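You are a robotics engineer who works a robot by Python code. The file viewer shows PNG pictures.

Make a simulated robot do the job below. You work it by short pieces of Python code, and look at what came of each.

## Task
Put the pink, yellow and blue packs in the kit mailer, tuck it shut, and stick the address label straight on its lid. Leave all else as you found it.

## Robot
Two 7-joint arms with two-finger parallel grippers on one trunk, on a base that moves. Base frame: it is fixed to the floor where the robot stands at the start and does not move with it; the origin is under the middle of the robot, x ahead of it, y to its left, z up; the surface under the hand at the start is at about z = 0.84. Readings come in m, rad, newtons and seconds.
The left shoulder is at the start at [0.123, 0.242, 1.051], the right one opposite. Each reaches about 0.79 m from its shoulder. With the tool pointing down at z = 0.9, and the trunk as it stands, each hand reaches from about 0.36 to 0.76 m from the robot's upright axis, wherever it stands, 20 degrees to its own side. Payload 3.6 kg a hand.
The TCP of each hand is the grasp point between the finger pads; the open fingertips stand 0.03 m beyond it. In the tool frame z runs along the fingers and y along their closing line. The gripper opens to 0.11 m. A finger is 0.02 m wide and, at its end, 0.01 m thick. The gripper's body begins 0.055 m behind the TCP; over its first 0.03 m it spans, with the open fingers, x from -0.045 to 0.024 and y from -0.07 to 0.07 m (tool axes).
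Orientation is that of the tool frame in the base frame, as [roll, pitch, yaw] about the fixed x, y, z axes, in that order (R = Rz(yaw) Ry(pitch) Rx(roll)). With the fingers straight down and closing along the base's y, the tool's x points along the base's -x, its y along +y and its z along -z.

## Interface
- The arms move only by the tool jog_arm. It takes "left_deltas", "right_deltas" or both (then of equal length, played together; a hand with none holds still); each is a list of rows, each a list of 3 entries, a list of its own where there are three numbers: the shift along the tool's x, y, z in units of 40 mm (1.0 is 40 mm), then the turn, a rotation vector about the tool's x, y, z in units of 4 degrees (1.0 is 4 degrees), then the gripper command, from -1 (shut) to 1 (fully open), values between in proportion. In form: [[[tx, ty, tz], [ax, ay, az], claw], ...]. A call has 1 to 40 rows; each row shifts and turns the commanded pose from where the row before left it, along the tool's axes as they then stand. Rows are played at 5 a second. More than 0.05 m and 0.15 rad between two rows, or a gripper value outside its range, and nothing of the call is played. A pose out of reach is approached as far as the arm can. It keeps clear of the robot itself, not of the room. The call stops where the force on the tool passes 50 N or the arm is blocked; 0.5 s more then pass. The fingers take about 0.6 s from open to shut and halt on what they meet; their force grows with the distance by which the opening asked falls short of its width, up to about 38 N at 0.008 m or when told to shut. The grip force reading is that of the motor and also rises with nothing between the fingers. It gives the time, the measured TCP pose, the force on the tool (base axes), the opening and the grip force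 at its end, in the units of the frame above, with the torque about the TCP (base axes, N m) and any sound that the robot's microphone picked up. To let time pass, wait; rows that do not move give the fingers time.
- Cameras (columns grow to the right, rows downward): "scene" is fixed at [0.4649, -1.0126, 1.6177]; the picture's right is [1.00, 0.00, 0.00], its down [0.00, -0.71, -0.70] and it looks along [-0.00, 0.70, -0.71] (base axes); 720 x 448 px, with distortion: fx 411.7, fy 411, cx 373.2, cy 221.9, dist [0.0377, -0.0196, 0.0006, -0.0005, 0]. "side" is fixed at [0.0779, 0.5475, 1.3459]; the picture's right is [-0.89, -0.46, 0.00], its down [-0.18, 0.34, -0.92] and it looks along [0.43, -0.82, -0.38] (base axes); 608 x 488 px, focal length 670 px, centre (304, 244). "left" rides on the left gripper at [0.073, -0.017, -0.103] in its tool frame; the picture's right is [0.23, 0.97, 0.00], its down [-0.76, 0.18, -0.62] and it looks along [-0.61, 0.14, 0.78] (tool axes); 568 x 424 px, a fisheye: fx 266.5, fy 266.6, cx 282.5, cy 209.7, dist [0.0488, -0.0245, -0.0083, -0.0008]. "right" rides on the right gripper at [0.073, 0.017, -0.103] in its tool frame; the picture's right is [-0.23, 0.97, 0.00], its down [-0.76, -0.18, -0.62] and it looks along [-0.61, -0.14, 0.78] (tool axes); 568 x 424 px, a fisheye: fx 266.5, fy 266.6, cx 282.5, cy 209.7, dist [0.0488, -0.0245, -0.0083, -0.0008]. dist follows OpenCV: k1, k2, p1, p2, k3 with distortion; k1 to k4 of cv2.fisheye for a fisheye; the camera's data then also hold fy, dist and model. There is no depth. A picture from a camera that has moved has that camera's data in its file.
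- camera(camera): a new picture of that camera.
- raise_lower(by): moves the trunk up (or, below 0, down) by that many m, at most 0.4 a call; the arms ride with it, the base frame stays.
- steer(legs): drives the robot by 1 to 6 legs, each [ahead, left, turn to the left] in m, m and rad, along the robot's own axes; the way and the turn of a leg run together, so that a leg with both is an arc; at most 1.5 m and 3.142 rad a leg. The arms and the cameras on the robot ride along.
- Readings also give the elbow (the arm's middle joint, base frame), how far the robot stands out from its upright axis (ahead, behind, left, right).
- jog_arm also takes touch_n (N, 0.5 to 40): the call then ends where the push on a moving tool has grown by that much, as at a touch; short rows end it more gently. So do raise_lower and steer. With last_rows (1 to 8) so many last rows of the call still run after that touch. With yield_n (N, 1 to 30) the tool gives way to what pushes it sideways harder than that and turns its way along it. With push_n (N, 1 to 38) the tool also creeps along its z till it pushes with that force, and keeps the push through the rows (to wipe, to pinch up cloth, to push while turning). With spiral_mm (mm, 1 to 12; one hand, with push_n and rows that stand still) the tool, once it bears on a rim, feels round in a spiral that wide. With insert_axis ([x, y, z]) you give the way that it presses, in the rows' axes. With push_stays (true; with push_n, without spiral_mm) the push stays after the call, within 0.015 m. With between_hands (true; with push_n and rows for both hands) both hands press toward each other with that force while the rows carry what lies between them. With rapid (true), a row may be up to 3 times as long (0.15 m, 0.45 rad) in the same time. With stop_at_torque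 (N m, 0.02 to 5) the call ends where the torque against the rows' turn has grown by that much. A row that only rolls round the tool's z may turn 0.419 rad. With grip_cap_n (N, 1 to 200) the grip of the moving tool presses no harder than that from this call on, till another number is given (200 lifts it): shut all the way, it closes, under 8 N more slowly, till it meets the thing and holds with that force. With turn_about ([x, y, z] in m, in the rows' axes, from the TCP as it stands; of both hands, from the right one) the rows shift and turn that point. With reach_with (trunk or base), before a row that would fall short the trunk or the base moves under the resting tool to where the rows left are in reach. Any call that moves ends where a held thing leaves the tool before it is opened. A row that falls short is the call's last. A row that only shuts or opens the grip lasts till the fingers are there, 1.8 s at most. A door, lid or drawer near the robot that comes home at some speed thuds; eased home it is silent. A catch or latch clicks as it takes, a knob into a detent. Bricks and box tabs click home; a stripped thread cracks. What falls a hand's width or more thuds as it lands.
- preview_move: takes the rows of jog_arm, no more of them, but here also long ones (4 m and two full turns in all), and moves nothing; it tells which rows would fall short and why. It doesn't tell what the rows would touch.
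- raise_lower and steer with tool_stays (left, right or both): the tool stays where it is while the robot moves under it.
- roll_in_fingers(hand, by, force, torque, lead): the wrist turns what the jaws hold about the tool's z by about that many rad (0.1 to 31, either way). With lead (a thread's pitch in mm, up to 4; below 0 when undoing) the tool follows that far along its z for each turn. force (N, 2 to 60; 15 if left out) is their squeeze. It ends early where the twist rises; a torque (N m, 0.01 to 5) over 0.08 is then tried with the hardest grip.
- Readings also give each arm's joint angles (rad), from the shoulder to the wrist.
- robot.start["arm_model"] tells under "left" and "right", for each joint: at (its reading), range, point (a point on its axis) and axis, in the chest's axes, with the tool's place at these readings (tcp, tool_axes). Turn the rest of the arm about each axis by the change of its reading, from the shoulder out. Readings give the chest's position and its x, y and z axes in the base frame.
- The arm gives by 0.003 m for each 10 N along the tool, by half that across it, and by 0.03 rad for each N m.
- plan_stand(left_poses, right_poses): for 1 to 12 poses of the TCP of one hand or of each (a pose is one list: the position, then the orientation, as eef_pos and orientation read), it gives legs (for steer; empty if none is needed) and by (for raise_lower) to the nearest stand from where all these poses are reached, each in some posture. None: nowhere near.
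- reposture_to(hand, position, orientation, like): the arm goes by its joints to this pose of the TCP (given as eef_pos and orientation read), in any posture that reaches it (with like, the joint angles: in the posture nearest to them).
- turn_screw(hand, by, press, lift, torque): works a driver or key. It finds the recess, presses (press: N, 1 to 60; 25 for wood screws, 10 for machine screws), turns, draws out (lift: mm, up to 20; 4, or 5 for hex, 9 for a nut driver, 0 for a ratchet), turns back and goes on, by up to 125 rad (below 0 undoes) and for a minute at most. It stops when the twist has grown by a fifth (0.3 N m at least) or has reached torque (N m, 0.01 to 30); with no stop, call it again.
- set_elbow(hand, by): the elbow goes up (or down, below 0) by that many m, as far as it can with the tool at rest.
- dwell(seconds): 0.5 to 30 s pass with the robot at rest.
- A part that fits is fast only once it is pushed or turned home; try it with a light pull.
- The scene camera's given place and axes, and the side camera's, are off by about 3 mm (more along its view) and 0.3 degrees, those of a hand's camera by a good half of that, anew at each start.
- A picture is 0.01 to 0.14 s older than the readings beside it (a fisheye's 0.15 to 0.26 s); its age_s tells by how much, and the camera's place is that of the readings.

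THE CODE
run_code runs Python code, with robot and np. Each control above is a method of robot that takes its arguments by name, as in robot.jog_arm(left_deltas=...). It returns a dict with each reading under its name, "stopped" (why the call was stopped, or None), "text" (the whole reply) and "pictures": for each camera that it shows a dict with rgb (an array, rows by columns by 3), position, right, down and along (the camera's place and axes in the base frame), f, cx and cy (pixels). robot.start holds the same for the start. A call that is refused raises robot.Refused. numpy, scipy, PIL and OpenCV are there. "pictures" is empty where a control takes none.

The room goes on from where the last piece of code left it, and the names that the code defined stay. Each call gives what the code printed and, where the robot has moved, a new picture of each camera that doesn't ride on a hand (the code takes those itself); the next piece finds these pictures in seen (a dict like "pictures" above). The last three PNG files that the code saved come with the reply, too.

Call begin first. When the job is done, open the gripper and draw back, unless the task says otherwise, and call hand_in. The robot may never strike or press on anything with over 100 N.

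Request:
begin()

```text
The code runs in /workdir/runs/start0.
time_s: 0.0
left_eef_pos: [0.5047, 0.1413, 1.0704]
left_orientation: [-3.14, -0.001, -3.141]
left_force: [-0.4, 0.8, 0.8]
left_torque: [0.02, 0.01, 0.01]
left_grip_width: 0.1096
left_grasp_force: 0.0
left_joint angles: [2.463, 0.562, -1.7, 1.667, 2.827, -2.126, 1.845]
left_elbow: [0.3555, 0.3842, 1.2051]
right_eef_pos: [0.4189, -0.2243, 1.0664]
right_orientation: [-3.141, -0.002, -3.141]
right_force: [-0.4, 0.0, 0.1]
right_torque: [0.01, 0.02, 0.01]
right_grip_width: 0.1099
right_grasp_force: 0.0
right_joint angles: [2.396, 0.916, -1.477, 2.053, -1.911, 2.365, -2.794]
right_elbow: [0.3089, -0.4738, 1.1621]
trunk travel left (down, up): [-0.17, 0.594]
robot x, y, heading: [-0.0004, -0.0012, 0.0]
stands out: [0.56, 0.27, 0.45, 0.536]
chest position: [0.1035, -0.0004, 1.0557]
chest axes: [[0.9575, 0.0, -0.2886], [0.0, 1.0, 0.0], [0.2886, 0.0, 0.9575]]
at 0 s; pictures: scene, side
```

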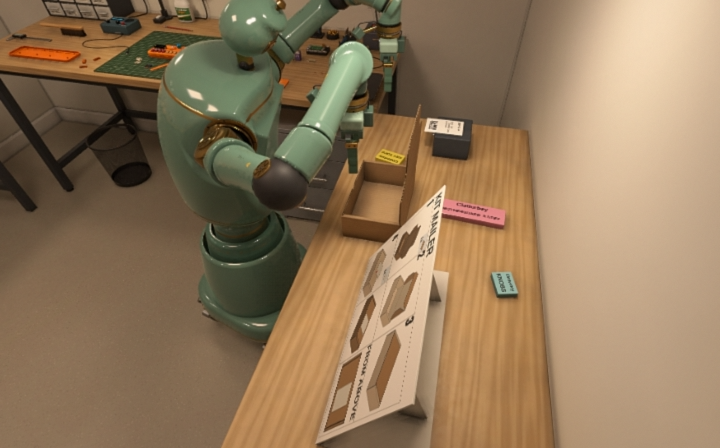

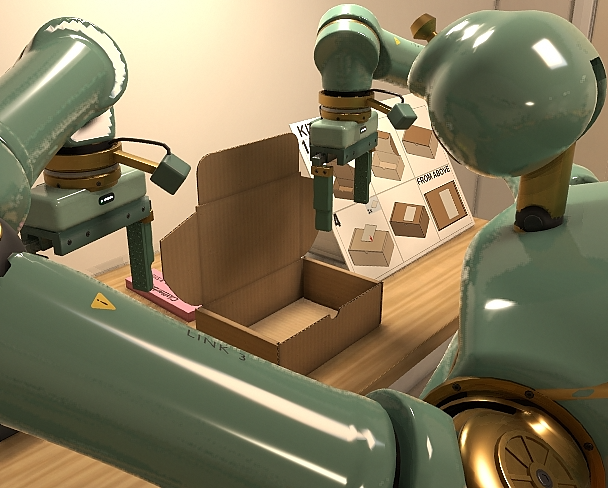

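```python
from PIL import Image
import cv2
print(robot.start.keys())
print(robot.start['arm_model'])
def save(p,name,s=1,crop=None):
    im=Image.fromarray(np.asarray(p['rgb'] if isinstance(p,dict) else p).astype(np.uint8))
    if crop: im=im.crop(crop)
    im=im.resize((int(im.width*s),int(im.height*s)),Image.LANCZOS)
    im.save(name)
L=robot.camera(camera='left'); R=robot.camera(camera='right')
print(L.keys()); print({k:v for k,v in L['pictures']['left'].items() if k!='rgb'})
save(L['pictures']['left'],'l.png',2); save(R['pictures']['right'],'r.png',2)
save(robot.start['pictures']['scene'],'s.png',3,(280,80,580,448))
print({k:v for k,v in robot.start['pictures']['scene'].items() if k!='rgb'})
```

```text
dict_keys(['stopped', 'text', 'time_s', 'left_eef_pos', 'left_orientation', 'left_force', 'left_torque', 'left_grip_width', 'left_grasp_force', 'left_joint angles', 'left_elbow', 'right_eef_pos', 'right_orientation', 'right_force', 'right_torque', 'right_grip_width', 'right_grasp_force', 'right_joint angles', 'right_elbow', 'trunk travel left (down, up)', 'robot x, y, heading', 'stands out', 'chest position', 'chest axes', 'pictures', 'arm_model'])
{'left': {'at': [2.46318, 0.5613, -1.69995, 1.66714, 2.82656, -2.12599, 1.84446], 'range': [[-1.15192, 2.96706], [-0.40143, 2.56563], [-2.56563, 2.56563], [0.03491, 2.51327], [-2.86234, 2.86234], [-2.86234, 2.86234], [-3.00197, 3.00197]], 'point': [[0.0192, 0.1737, 0.0001], [0.0192, 0.2418, 0.0001], [0.0689, 0.2916, 0.0618], [0.1974, 0.3833, 0.2155], [0.2489, 0.3147, 0.26], [0.323, 0.141, 0.312], [0.3388, 0.141, 0.2594]], 'axis': [[0.0, -1.0, 0.0], [-0.779, 0.0, 0.627], [-0.5308, -0.5323, -0.6595], [0.7296, 0.109, -0.6752], [-0.3782, 0.8869, -0.2654], [-0.9427, 0.2334, 0.2385], [-0.2883, 0.0, 0.9575]], 'slides': [False, False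, False, False, False, False, False], 'tcp': [0.3777, 0.141, 0.1301], 'tool_axes': [[-0.9575, -0.0009, -0.2883], [-0.0008, 1.0, -0.0003], [0.2883, 0.0, -0.9575]]}, 'right': {'at': [2.39564, 0.917, -1.47672, 2.05303, -1.91026, 2.36475, -2.79392], 'range': [[-1.15192, 2.96706], [-0.40143, 2.56563], [-2.56563, 2.56563], [0.03491, 2.51327], [-2.86234, 2.86234], [-2.86234, 2.86234], [-3.00197, 3.00197]], 'point': [[0.0192, -0.1736, 0.0001], [0.0192, -0.2417, 0.0001], [0.0578, -0.316, 0.042], [0.1615, -0.4717, 0.1584], [0.199, -0.4006, 0.2122], [0.2426, -0.2235, 0.2834], [0.2584, -0.2235, 0.2307]], 'axis': [[0.0, -1.0, 0.0], [0.7349, 0.0, -0.6782], [0.4124, -0.7938, 0.447], [-0.7822, -0.0571, 0.6204], [0.2224, 0.9045, 0.3638], [-0.1383, 0.8139, -0.5643], [0.2883, -0.0004, -0.9576]], 'slides': [False, False, False, False, False, False, False], 'tcp': [0.2973, -0.2236, 0.1015], 'tool_axes': [[-0.9576, -0.0001, -0.2883], [0.0, 1.0, -0.0004], [0.2883, -0.0004, -0.9576]]}}
dict_keys(['stopped', 'text', 'taken', 'pictures'])
{'position': array([0.4313, 0.1231, 1.1745]), 'right': array([-0.2283,  0.9735, -0.0014]), 'down': array([0.7621, 0.1796, 0.622 ]), 'along': array([ 0.6059,  0.1409, -0.783 ]), 'f': 266.5, 'cx': 282.5, 'cy': 209.7, 'fy': 266.6, 'dist': array([ 0.0488, -0.0245, -0.0083, -0.0008]), 'model': 'fisheye', 'age_s': 0.231}
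{'position': array([ 0.4649, -1.0126,  1.6177]), 'right': array([1.   , 0.001, 0.   ]), 'down': array([ 7.000e-04, -7.126e-01, -7.016e-01]), 'along': array([-7.000e-04,  7.016e-01, -7.126e-01]), 'f': 411.7, 'cx': 373.2, 'cy': 221.9, 'fy': 411.0, 'dist': array([ 0.0377, -0.0196,  0.0006, -0.0005,  0.    ]), 'model': 'radial', 'age_s': 0.03}
at 0 s; pictures: l.png, r.png, s.png
```

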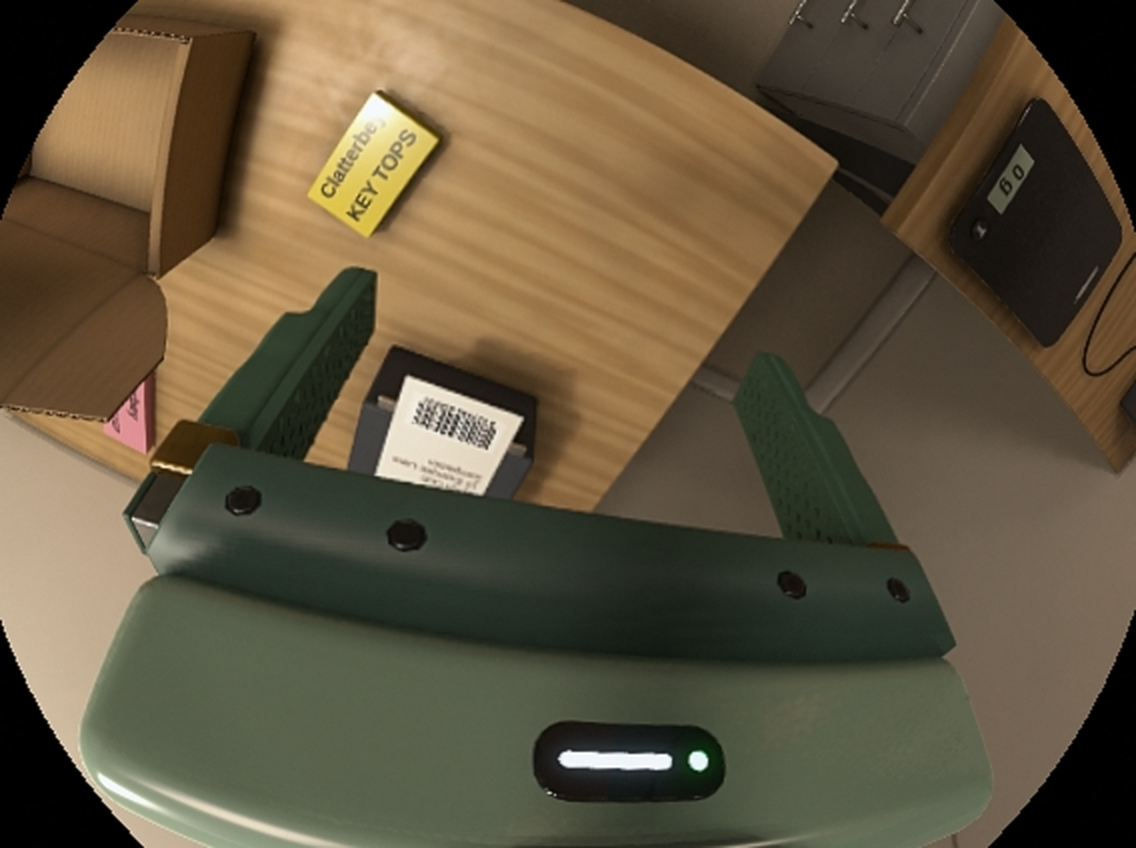

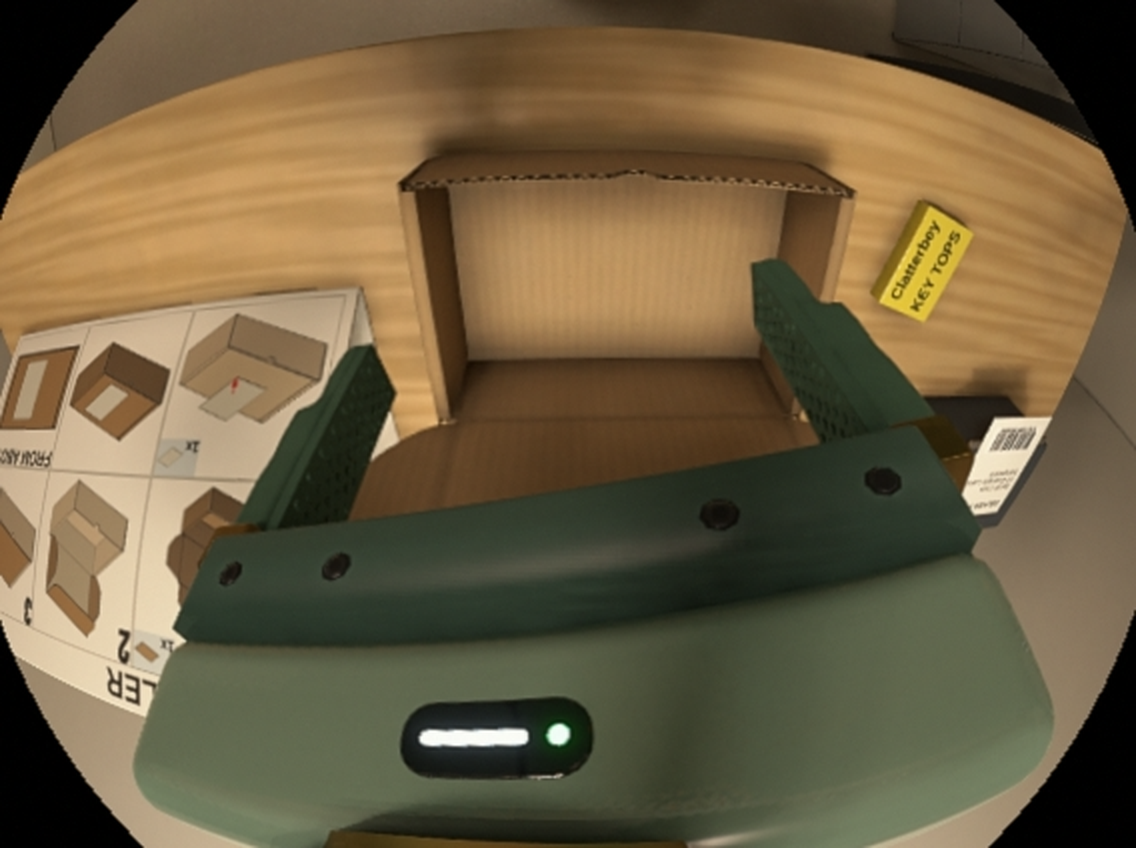

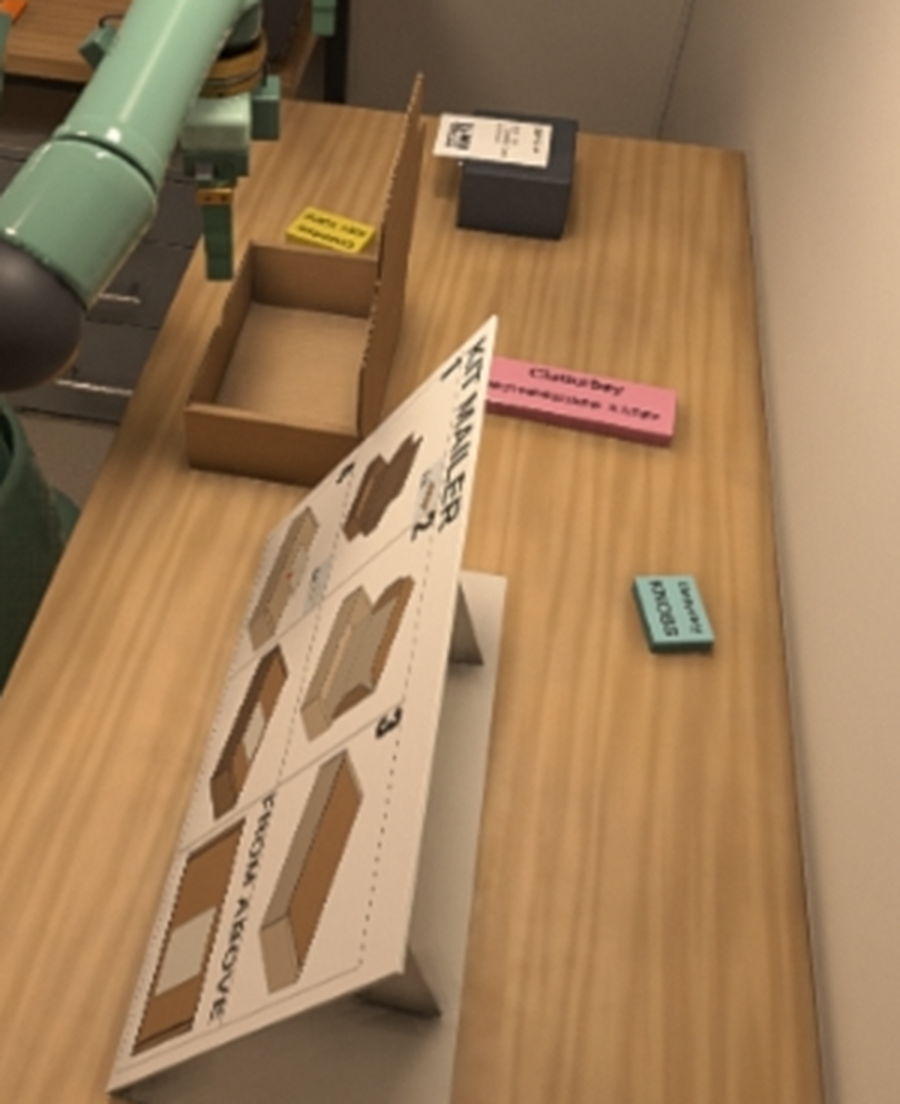

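```python
from scipy.spatial.transform import Rotation as Rot
np.set_printoptions(precision=4,suppress=True,linewidth=160)
def Kof(p):
    return np.array([[p['f'],0,p['cx']],[0,p.get('fy',p['f']),p['cy']],[0,0,1.]])
def Rc(p): return np.array([p['right'],p['down'],p['along']],float)
def ray(p,uv):
    uv=np.array(uv,float).reshape(-1,1,2); K=Kof(p); m=p.get('model')
    if m=='fisheye':
        x=(uv[:,0,0]-K[0,2])/K[0,0]; y=(uv[:,0,1]-K[1,2])/K[1,1]; td=np.hypot(x,y); th=td.copy(); k=p['dist']
        for i in range(30):
            f=th*(1+k[0]*th**2+k[1]*th**4+k[2]*th**6+k[3]*th**8)-td
            df=1+3*k[0]*th**2+5*k[1]*th**4+7*k[2]*th**6+9*k[3]*th**8
            th=th-f/df
        s=np.sin(th)/np.maximum(td,1e-9); d=np.stack([x*s,y*s,np.cos(th)],1)
    else:
        D=np.array(p['dist'],float) if p.get('dist') is not None else np.zeros(5)
        n=cv2.undistortPoints(uv,K,D)[:,0]; d=np.c_[n,np.ones(len(n))]
    d=d@Rc(p); d/=np.linalg.norm(d,axis=1)[:,None]
    return d if len(d)>1 else d[0]
def proj(p,P):
    P=np.array(P,float).reshape(-1,3); c=(P-np.array(p['position']))@Rc(p).T; K=Kof(p)
    if p.get('model')=='fisheye':
        r=np.hypot(c[:,0],c[:,1]); th=np.arctan2(r,c[:,2]); k=p['dist']
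        td=th*(1+k[0]*th**2+k[1]*th**4+k[2]*th**6+k[3]*th**8)
        td=np.where(th>1.3,5,td)
        s=td/np.maximum(r,1e-9); uv=np.stack([K[0,0]*c[:,0]*s+K[0,2],K[1,1]*c[:,1]*s+K[1,2]],1)
    else:
        D=np.array(p['dist'],float) if p.get('dist') is not None else np.zeros(5)
        uv=cv2.projectPoints(c,np.zeros(3),np.zeros(3),K,D)[0][:,0]
    return uv if len(uv)>1 else uv[0]
def onz(p,uv,z):
    d=ray(p,uv); o=np.array(p['position'])
    return o+d*((z-o[2])/d[...,2])[...,None] if d.ndim>1 else o+d*(z-o[2])/d[2]
def tri(*obs):
    A=np.zeros((3,3));b=np.zeros(3)
    for p,uv in obs:
        d=ray(p,uv);M=np.eye(3)-np.outer(d,d);A+=M;b+=M@np.array(p['position'])
    X=np.linalg.solve(A,b)
    return X,[round(float(np.linalg.norm(proj(p,X)-np.array(uv))),1) for p,uv in obs]
def ortho(p,x0,x1,y0,y1,z,res=0.0005,grid=0.02):
    # top view: image up = +x, image left = +y
    xs=np.arange(x1,x0,-res); ys=np.arange(y1,y0,-res)
    X,Y=np.meshgrid(xs,ys,indexing='ij')
    uv=proj(p,np.stack([X.ravel(),Y.ravel(),np.full(X.size,z)],1)).reshape(X.shape+(2,)).astype(np.float32)
    im=cv2.remap(np.asarray(p['rgb']).astype(np.uint8),uv[...,0],uv[...,1],cv2.INTER_CUBIC)
    if grid:
        ov=im.copy()
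        for x in np.arange(np.ceil(x0/grid)*grid,x1,grid):
            r=int(round((x1-x)/res)); cv2.line(ov,(0,r),(im.shape[1],r),(0,255,255),1)
        for y in np.arange(np.ceil(y0/grid)*grid,y1,grid):
            c=int(round((y1-y)/res)); cv2.line(ov,(c,0),(c,im.shape[0]),(0,255,255),1)
        im=cv2.addWeighted(im,.78,ov,.22,0)
        for x in np.arange(np.ceil(x0/grid)*grid,x1,grid):
            r=int(round((x1-x)/res)); cv2.putText(im,'%.2f'%x,(0,r+4),0,.38,(255,255,255),1)
        for y in np.arange(np.ceil(y0/grid)*grid,y1,grid):
            c=int(round((y1-y)/res)); cv2.putText(im,'%.2f'%y,(c-16,10),0,.33,(255,255,255),1)
    return im
def virt(p,look,fov=60,W=1000,H=800,up=(0,0,1)):
    o=np.array(p['position']);a=np.array(look)-o;a/=np.linalg.norm(a)
    r=np.cross(a,up);r/=np.linalg.norm(r);d=np.cross(a,r);f=W/2/np.tan(np.radians(fov/2))
    U,V=np.meshgrid(np.arange(W),np.arange(H))
    D=a+((U-W/2)/f)[...,None]*r+((V-H/2)/f)[...,None]*d
    uv=proj(p,o+D.reshape(-1,3)).reshape(H,W,2).astype(np.float32)
    im=cv2.remap(np.asarray(p['rgb']).astype(np.uint8),uv[...,0],uv[...,1],cv2.INTER_CUBIC)
    return dict(rgb=im,position=o,right=r,down=d,along=a,f=f,cx=W/2,cy=H/2)
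def cam(n): return robot.camera(camera=n)['pictures'][n]
S0=robot.start['pictures']['scene'];D0=robot.start['pictures']['side'];L0=L['pictures']['left'];R0=R['pictures']['right']
def sc(u,v): return (280+u/3-1/3,80+v/3-1/3)
def h2(u,v): return (u/2-.25,v/2-.25)
print('box front right top',tri((S0,sc(187,405)),(R0,h2(401,184)),(D0,(383,281))))
print('box front left top',tri((S0,sc(251,243)),(R0,h2(854,192)),(D0,(279,347)),(L0,h2(192,37))))
print('box back left top',tri((S0,sc(378,256)),(R0,h2(803,417)),(D0,(196,308)),(L0,h2(158,275))))
print('box back right top',tri((S0,sc(360,430)),(R0,h2(441,422)),(D0,(304,256))))
print('box front right bottom',tri((S0,sc(191,466)),(R0,h2(430,156)),(D0,(381,324))))
print('yellow',tri((L0,h2(378,92)),(R0,h2(921,202))),tri((L0,h2(368,237)),(R0,h2(922,321))))
print('pink',onz(S0,[sc(490,355),sc(675,390),sc(672,432),sc(487,398)],0.855))
print('blue',onz(S0,[sc(634,576),sc(697,575),sc(714,642),sc(649,643)],0.852))
print('label',tri((L0,h2(405,376)),(R0,h2(995,417)),(S0,sc(433,154))),tri((L0,h2(523,416)),(R0,h2(1050,417)),(S0,sc(441,114))))
save(ortho(S0,0.25,0.95,-0.8,0.4,0.84,res=0.001,grid=0.05),'o.png')
save(D0,'d.png',3,(280,100,490,300))
```

```text
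box front right top (array([ 0.386 , -0.2965,  0.9157]), [0.9, 2.1, 0.5])
box front left top (array([ 0.435 , -0.0726,  0.9108]), [0.5, 1.4, 0.2, 0.5])
box back left top (array([ 0.5693, -0.0984,  0.9191]), [5.8, 4.6, 5.6, 5.4])
box back right top (array([ 0.5288, -0.3259,  0.9163]), [0.6, 1.6, 1.9])
box front right bottom (array([ 0.3857, -0.2979,  0.8435]), [0.8, 2.0, 0.2])
yellow (array([0.4694, 0.0179, 0.8435]), [1.2, 1.0]) (array([0.5617, 0.0233, 0.8526]), [1.0, 0.8])
pink [[ 0.6564 -0.1689  0.855 ]
 [ 0.8151 -0.2153  0.855 ]
 [ 0.8009 -0.2677  0.855 ]
 [ 0.647  -0.2257  0.855 ]]
blue [[ 0.7383 -0.421   0.852 ]
 [ 0.7871 -0.4199  0.852 ]
 [ 0.7848 -0.482   0.852 ]
 [ 0.7368 -0.4832  0.852 ]]
label (array([0.6187, 0.0693, 0.9153]), [1.8, 1.5, 0.1]) (array([0.6339, 0.1433, 0.9152]), [0.7, 0.9, 0.4])
at 0 s; pictures: o.png, d.png
```

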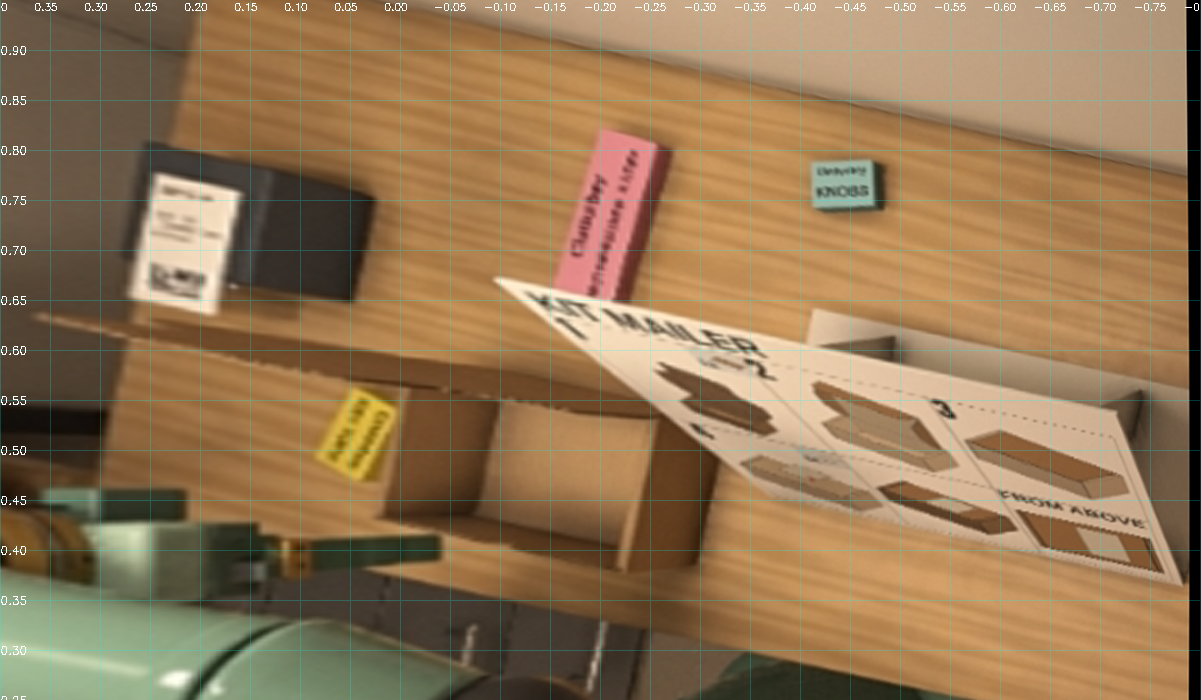

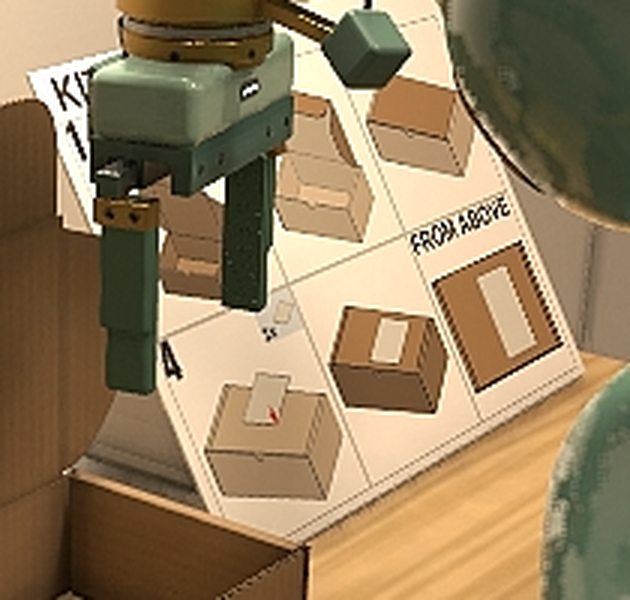

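```python
ST=dict(robot.start)
def upd(r):
    for k,v in r.items():
        if k not in('pictures',): ST[k]=v
    return r
def pose(h): return np.array(ST[h+'_eef_pos'],float),Rot.from_euler('xyz',ST[h+'_orientation']).as_matrix()
GR={'left':1.0,'right':1.0}
def g_of(w): return float(np.clip(w/0.11*2-1,-1,1))
RD=np.array([[-1,0,0],[0,1,0],[0,0,-1.]])
def rz(d): return Rot.from_euler('z',d,degrees=True).as_matrix()
def ry(d): return Rot.from_euler('y',d,degrees=True).as_matrix()
def rx(d): return Rot.from_euler('x',d,degrees=True).as_matrix()
def Rd(yaw=0,fwd=0,side=0): # fwd: fingers tilt toward (yawed) +x ; side: toward +y
    return rz(yaw)@ry(-fwd)@rx(side)@RD
def mkrows(p0,R0_,wps,g,step=0.03,astep=7.0,n=None):
    rows=[];p,Rm=p0.copy(),R0_.copy()
    for wp in wps:
        p1=np.array(wp[0],float) if wp[0] is not None else p.copy();R1=wp[1] if len(wp)>1 and wp[1] is not None else Rm.copy()
        if len(wp)>2 and wp[2] is not None: g=wp[2]
        rv=Rot.from_matrix(Rm.T@R1).as_rotvec()
        k=max(1,int(np.ceil(np.linalg.norm(p1-p)/step-1e-6)),int(np.ceil(np.degrees(np.linalg.norm(rv))/astep-1e-6)))
        if n: k=n
        dp=(p1-p)/k;dR=Rot.from_rotvec(rv/k).as_matrix()
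        for i in range(k):
            rows.append([list(map(float,Rm.T@dp/0.04)),list(map(float,np.degrees(rv/k)/4)),float(g)])
            p=p+dp;Rm=Rm@dR
    return rows,g
def rep(r,hs=('left','right')):
    for h in hs:
        p,Rm=pose(h)
        print(h,'p',p,'z',Rm[:,2].round(3),'y',Rm[:,1].round(3),'F',ST[h+'_force'],'T',ST[h+'_torque'],'w',ST[h+'_grip_width'],'gf',ST[h+'_grasp_force'])
    if r.get('stopped'): print('  STOPPED:',r['stopped'])
    for l in r['text'].split('\n'):
        k=l.split(':')[0]
        if k not in robot.start and not l.startswith('at '): print('  |',l)
def path(h,wps,step=0.03,astep=7.0,hold=0,quiet=False,**kw):
    p,Rm=pose(h);rows,g=mkrows(p,Rm,wps,GR[h],step,astep);GR[h]=g
    rows+= [[[0,0,0],[0,0,0],float(g)]]*hold
    for i in range(0,len(rows),40):
        r=upd(robot.jog_arm(**{h+'_deltas':rows[i:i+40]},**kw))
        if r.get('stopped'): break
    if not quiet or r.get('stopped'): rep(r,(h,))
    return r
def go(h,p=None,R=None,g=None,**kw): return path(h,[(p,R,g)],**kw)
def rel(h,d,**kw): return go(h,pose(h)[0]+np.array(d),**kw)
def grip(h,w,n=4,**kw):
    GR[h]=g_of(w); r=upd(robot.jog_arm(**{h+'_deltas':[[[0,0,0],[0,0,0],GR[h]]]*n},**kw)); rep(r,(h,)); return r
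def prev(h,wps,step=0.04,astep=8):
    p,Rm=pose(h);rows,g=mkrows(p,Rm,wps,GR[h],step,astep)
    r=robot.preview_move(**{h+'_deltas':rows[:40]});print(len(rows),r['text']);return r
prev('right',[((0.38,-0.26,1.2),None),((0.33,-0.5,1.2),Rd(-12,25))])
```

```text
11 right hand would fall short: row 3, 4, 5, 6, 7, 8, 9, 10, 11 (row 3: joint 1, 7 at its end (1 is at the shoulder); short by 0.013 m and 0.0 rad; another posture of the arm reaches the last pose; with reach_with the robot looks for a place from which the rows are in reach)
at 0 s; pictures: scene, side
```

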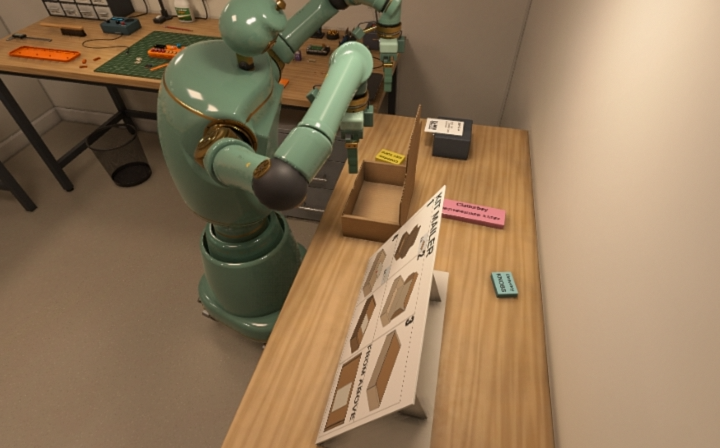

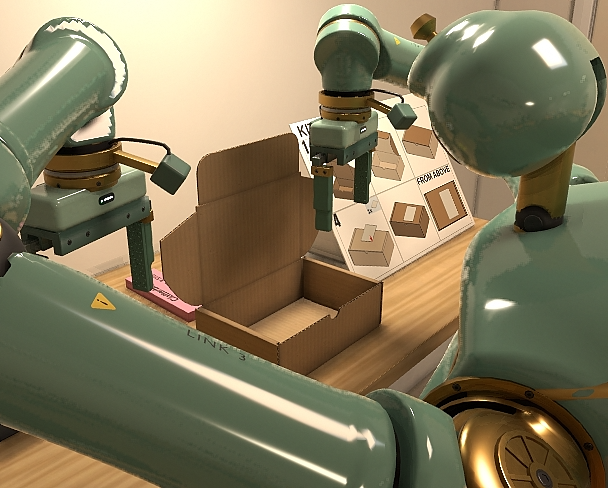

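```python
AM=robot.start['arm_model']
from scipy.optimize import least_squares
def chest(): return np.array(ST['chest position'],float),np.array(ST['chest axes'],float).T
def fk(h,q,ch=None,pts=False):
    m=AM[h];T=np.eye(4);P=[]
    for i in range(7):
        a=np.array(m['axis'][i]);a=a/np.linalg.norm(a);pt=np.array(m['point'][i]);Rr=Rot.from_rotvec(a*(q[i]-m['at'][i])).as_matrix()
        P.append(T[:3,:3]@pt+T[:3,3])
        M=np.eye(4);M[:3,:3]=Rr;M[:3,3]=pt-Rr@pt;T=T@M
    p=T[:3,:3]@np.array(m['tcp'])+T[:3,3];Rm=T[:3,:3]@np.array(m['tool_axes']).T
    c,C=ch or chest()
    if pts: return c+C@p,C@Rm,np.array([c+C@x for x in P])
    return c+C@p,C@Rm
for h in('left','right'):
    print(fk(h,ST[h+'_joint angles'],pts=True),pose(h))
def ik(h,p,Rm,q0,ch=None,w=0.01):
    rg=np.array(AM[h]['range']);mid=rg.mean(1);half=(rg[:,1]-rg[:,0])/2
    def f(q):
        a,B=fk(h,q,ch)
        return np.r_[(a-p)*10,Rot.from_matrix(B@Rm.T).as_rotvec()*2,w*((q-mid)/half)**3]
    s=least_squares(f,np.clip(q0,rg[:,0]+1e-3,rg[:,1]-1e-3),bounds=(rg[:,0],rg[:,1]),max_nfev=60)
    e=np.linalg.norm(s.fun[:6]);mg=np.minimum(s.x-rg[:,0],rg[:,1]-s.x).min()
    return s.x,e,mg
def iks(h,p,Rm,ch=None,n=14,seed=0):
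    rg=np.array(AM[h]['range']);rs=np.random.RandomState(seed);out=[]
    for i in range(n):
        q0=np.array(ST[h+'_joint angles']) if i==0 else rg[:,0]+(rg[:,1]-rg[:,0])*(.15+.7*rs.rand(7))
        q,e,mg=ik(h,np.array(p),Rm,q0,ch)
        if e<0.02 and not any(np.abs(q-o[0]).max()<0.4 for o in out): out.append((q,mg,fk(h,q,ch,True)[2][3]))
    for q,mg,el in sorted(out,key=lambda o:-o[1]): print(q.round(2),'margin %.2f'%mg,'elbow',el.round(2))
    return sorted(out,key=lambda o:-o[1])
import time;t=time.time()
_=iks('right',(0.42,-0.22,1.07),Rd(0));print(time.time()-t)
_=iks('left',(0.5,0.14,1.07),Rd(0))
```

```text
(array([0.5027, 0.1408, 1.0712]), array([[-1.    , -0.002 , -0.0009],
       [-0.0021,  1.    , -0.0006],
       [ 0.0009, -0.0007, -1.    ]]), array([[0.1219, 0.1733, 1.0503],
       [0.1219, 0.2414, 1.0503],
       [0.1873, 0.2913, 1.095 ],
       [0.3547, 0.3831, 1.205 ],
       [0.4169, 0.3146, 1.2327],
       [0.5029, 0.1409, 1.2612],
       [0.5029, 0.1409, 1.2063]])) (array([0.5047, 0.1413, 1.0704]), array([[-1.    , -0.0006, -0.001 ],
       [-0.0006,  1.    , -0.0016],
       [ 0.001 , -0.0016, -1.    ]]))
(array([ 0.4175, -0.2238,  1.0671]), array([[-1.0001, -0.0006,  0.0003],
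       [-0.0006,  1.    , -0.0013],
       [-0.0003, -0.0013, -1.0001]]), array([[ 0.1219, -0.174 ,  1.0503],
       [ 0.1219, -0.2421,  1.0503],
       [ 0.171 , -0.3163,  1.0793],
       [ 0.304 , -0.4719,  1.1609],
       [ 0.3554, -0.4007,  1.2016],
       [ 0.4175, -0.2235,  1.2571],
       [ 0.4175, -0.2236,  1.2021]])) (array([ 0.4189, -0.2243,  1.0664]), array([[-1.    , -0.0006, -0.002 ],
       [-0.0006,  1.    , -0.0006],
       [ 0.002 , -0.0006, -1.    ]]))
[-0.28  2.3   1.1   2.04 -1.51  1.95 -2.73] margin 0.27 elbow [ 0.26 -0.46  1.23]
[ 2.51  0.9  -1.61  2.04 -1.81  2.26 -2.76] margin 0.24 elbow [ 0.3  -0.47  1.18]
4.0802929401397705
[ 2.47  0.56 -1.7   1.68 -1.77  2.11 -2.75] margin 0.25 elbow [0.35 0.38 1.21]
[ 2.43  0.57 -1.66  1.68  2.83 -2.16  1.88] margin 0.04 elbow [0.36 0.38 1.2 ]
[-0.77  2.57  1.57  1.69 -1.9   2.23 -2.77] margin 0.00 elbow [0.36 0.39 1.19]
at 0 s; pictures: none, as the robot has not moved
```

```python
r=upd(robot.raise_lower(by=0.18));rep(r);print(ST['chest position'],ST['chest axes'],ST['left_joint angles'],ST['right_joint angles'],ST['trunk travel left (down, up)'])
L1=cam('left');R1=cam('right');save(L1,'l.png',2);save(R1,'r.png',2)
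prev('right',[((0.36,-0.5,1.22),Rd(-12,20))])
```

```text
left p [0.505  0.1403 1.252 ] z [ 0.001  0.002 -1.   ] y [-0.001  1.     0.002] F [1.6, -0.5, -0.2] T [0.02, 0.05, -0.02] w 0.1096 gf 0.1
right p [ 0.4193 -0.2246  1.2456] z [ 0.002 -0.001 -1.   ] y [ 0.001  1.    -0.001] F [0.7, 0.2, 0.0] T [-0.02, 0.02, 0.01] w 0.1099 gf 0.1
[0.0398, -0.0013, 1.2346] [[0.994, 0.0, -0.109], [0.0, 1.0, 0.0001], [0.109, -0.0001, 0.994]] [2.313, 0.426, -1.885, 1.375, 2.813, -2.037, 1.566] [2.307, 0.819, -1.717, 1.826, -1.857, 2.206, -2.897] [-0.35, 0.414]
8 right hand would fall short: row 5, 6, 7, 8 (row 5: joint 1, 7 at its end (1 is at the shoulder); short by 0.023 m and 0.035 rad; another posture of the arm reaches the last pose; with reach_with the robot looks for a place from which the rows are in reach)
at 3 s; pictures: scene, side, l.png, r.png
```

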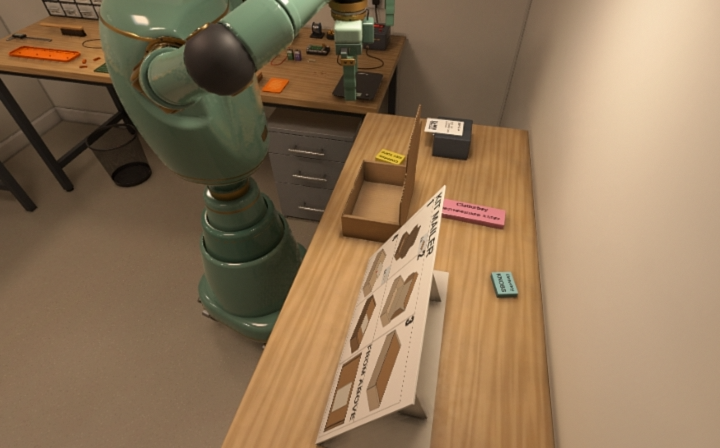

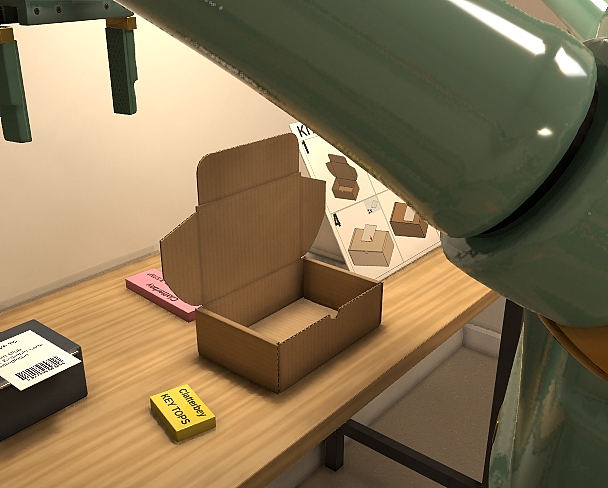

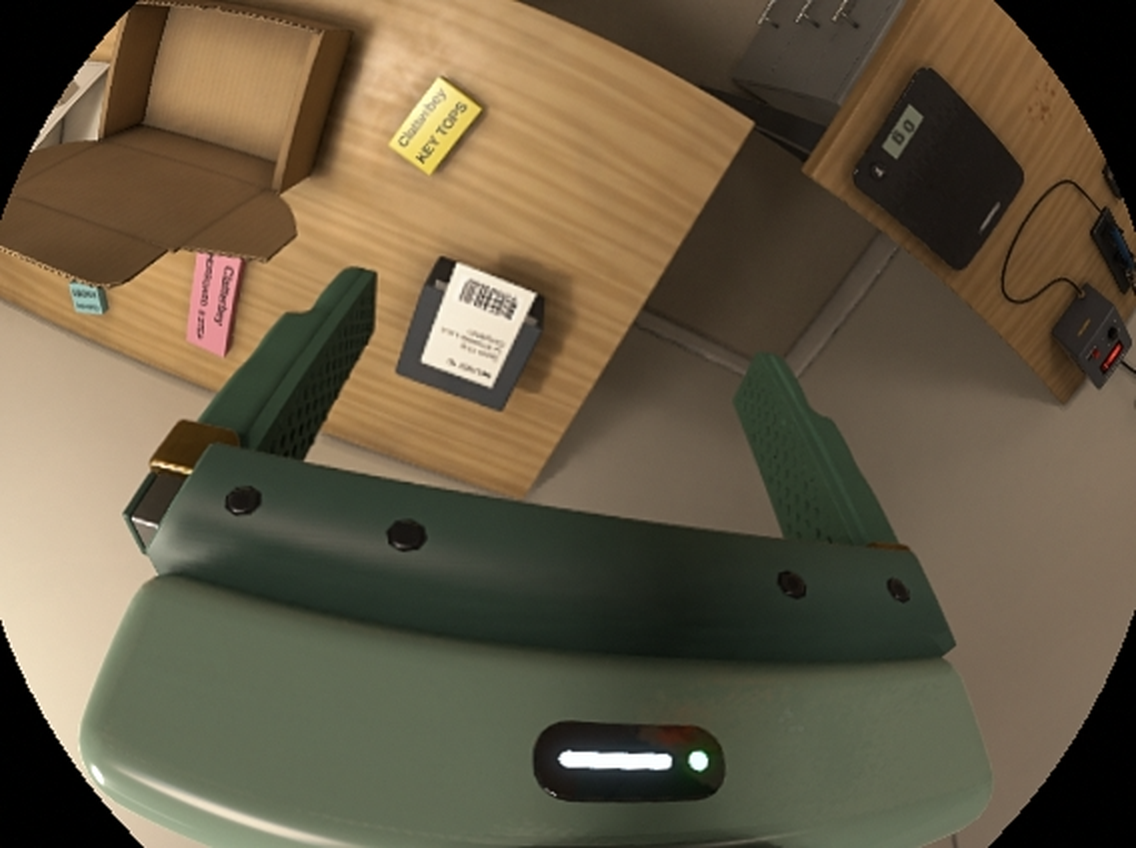

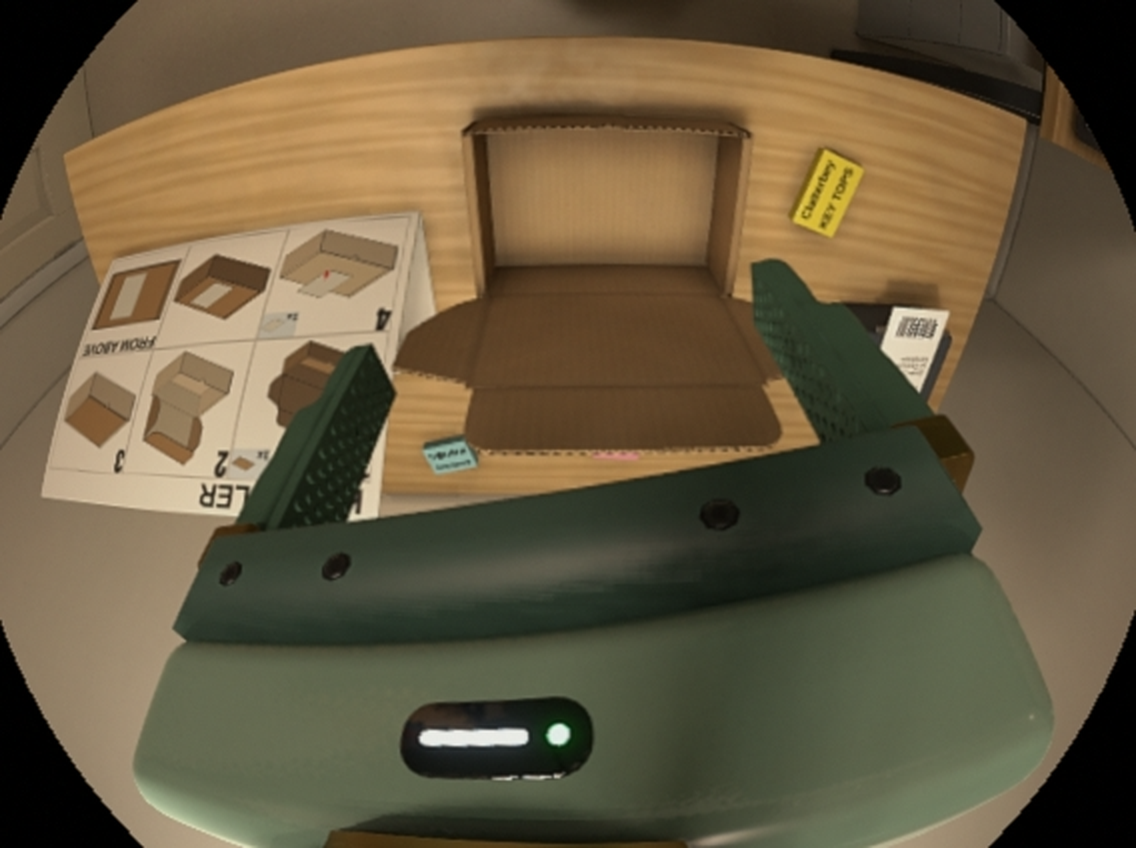

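```python
_=iks('right',(0.38,-0.5,1.2),Rd(-12,15));print()
_=iks('right',(0.38,-0.5,1.2),Rd(20,15));print()
_=iks('right',(0.42,-0.22,1.0),Rd(-12));print()
_=iks('right',(0.42,-0.22,1.0),Rd(78));print()
D1=seen['side'];S1=seen['scene']
print('card TR',tri((S0,sc(403,972)),(R1,h2(42,496))),'card BR',tri((S0,sc(108,1090)),(R1,h2(114,258))),'card TL',tri((S0,sc(496,315)),(D1,(290,124))),'BL',tri((R1,h2(417,212)),(R0,h2(360,288))))
save(virt(R1,(0.47,-0.58,0.96),fov=70),'v.png')
```

```text
[ 0.47  1.9  -0.13  1.9   2.38 -1.77  1.03] margin 0.48 elbow [ 0.05 -0.54  1.33]
[ 1.39  1.57 -0.78  1.9   2.44 -2.3   1.37] margin 0.42 elbow [ 0.09 -0.55  1.25]
[ 1.99 -0.21  1.37  1.9   0.75  2.1   0.93] margin 0.19 elbow [ 0.35 -0.21  1.33]
[ 2.02 -0.22  1.41  1.9  -1.02 -2.04 -0.81] margin 0.18 elbow [ 0.35 -0.2   1.34]
[ 0.23  2.45 -0.38  1.9  -1.09  1.1   3.  ] margin 0.00 elbow [ 0.06 -0.45  1.47]

[ 0.35  2.17 -0.28  1.81 -1.32  1.41  2.41] margin 0.39 elbow [ 0.05 -0.5   1.4 ]
[ 0.52  1.85 -0.15  1.81  2.5  -1.82  0.42] margin 0.36 elbow [ 0.05 -0.54  1.32]
[ 0.02  1.56  0.6   1.81  2.54 -2.28  0.75] margin 0.33 elbow [ 0.08 -0.56  1.24]
[ 2.65 -0.03  2.04  1.81  0.49  1.38  0.98] margin 0.32 elbow [ 0.25 -0.26  1.48]
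[ 2.18 -0.14  1.57  1.81 -1.17 -2.   -1.34] margin 0.26 elbow [ 0.33 -0.23  1.38]

[ 1.8   0.88 -1.87  2.04 -2.07  1.62 -2.26] margin 0.47 elbow [ 0.28 -0.47  1.25]
[ 1.47  0.9  -1.46  2.04  2.06 -1.93  1.97] margin 0.47 elbow [ 0.27 -0.47  1.19]
[-0.94  2.44  0.77  2.04 -1.71  1.19 -2.14] margin 0.13 elbow [ 0.29 -0.43  1.34]

[ 1.63  0.9  -1.65  2.04 -2.21  1.78  2.37] margin 0.47 elbow [ 0.28 -0.47  1.22]
[ 1.56  0.9  -1.56  2.04  2.05 -1.85  0.37] margin 0.47 elbow [ 0.27 -0.47  1.21]

card TR (array([ 0.5137, -0.8168,  1.1033]), [0.6, 0.3]) card BR (array([ 0.3653, -0.7836,  0.8454]), [0.7, 0.4]) card TL (array([ 0.6014, -0.4087,  1.1059]), [0.2, 0.2]) BL (array([ 0.4604, -0.3894,  0.8209]), [0.7, 1.0])
at 3 s; pictures: v.png
```

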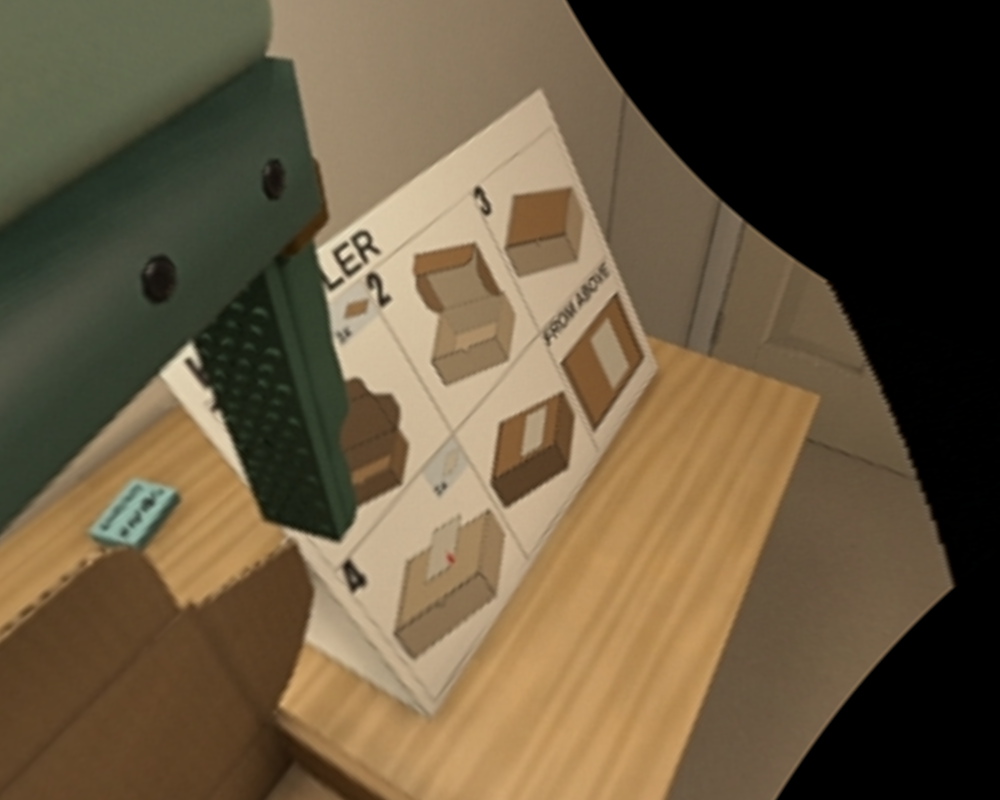

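```python
def eul(Rm): return list(map(float,Rot.from_matrix(Rm).as_euler('xyz')))
def repo(h,p,Rm,like=None):
    kw={} if like is None else dict(like=list(map(float,like)))
    r=upd(robot.reposture_to(hand=h,position=list(map(float,p)),orientation=eul(Rm),**kw));rep(r,(h,));print(ST[h+'_joint angles']);return r
r=repo('right',(0.36,-0.5,1.25),Rd(-12,15),[1.39,1.57,-0.78,1.9,2.44,-2.3,1.37])
r=go('right',(0.37,-0.56,1.16),Rd(-12,22))
R2=cam('right');save(R2,'r.png',2)
def plane_view(p,O,U,V,W,H):
    a,b=np.meshgrid(np.linspace(0,1,W),np.linspace(0,1,H))
    P=np.array(O)+a[...,None]*np.array(U)+b[...,None]*np.array(V)
    uv=proj(p,P.reshape(-1,3)).reshape(H,W,2).astype(np.float32)
    return cv2.remap(np.asarray(p['rgb']).astype(np.uint8),uv[...,0],uv[...,1],cv2.INTER_CUBIC)
TL=np.array([0.6014,-0.4087,1.1059]);TR=np.array([0.5137,-0.8168,1.1033]);BR=np.array([0.3653,-0.7836,0.8454])
save(plane_view(R2,TL,TR-TL,BR-TR,1254,900),'v.png')
```

```text
right p [ 0.3614 -0.4998  1.25  ] z [ 0.249 -0.055 -0.967] y [ 0.208  0.978 -0.003] F [0.6, -0.4, 0.3] T [-0.01, 0.0, -0.03] w 0.1099 gf 0.0
[0.527, 1.93, -0.044, 1.855, 2.538, -1.963, 1.096]
right p [ 0.3705 -0.5596  1.1618] z [ 0.366 -0.076 -0.928] y [0.207 0.978 0.001] F [0.9, -0.4, -0.7] T [0.03, 0.0, 0.01] w 0.1099 gf 0.1
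  | right joints allow a turn about the tool's z of: [2.967, -3.84]
at 10 s; pictures: scene, side, r.png, v.png
```

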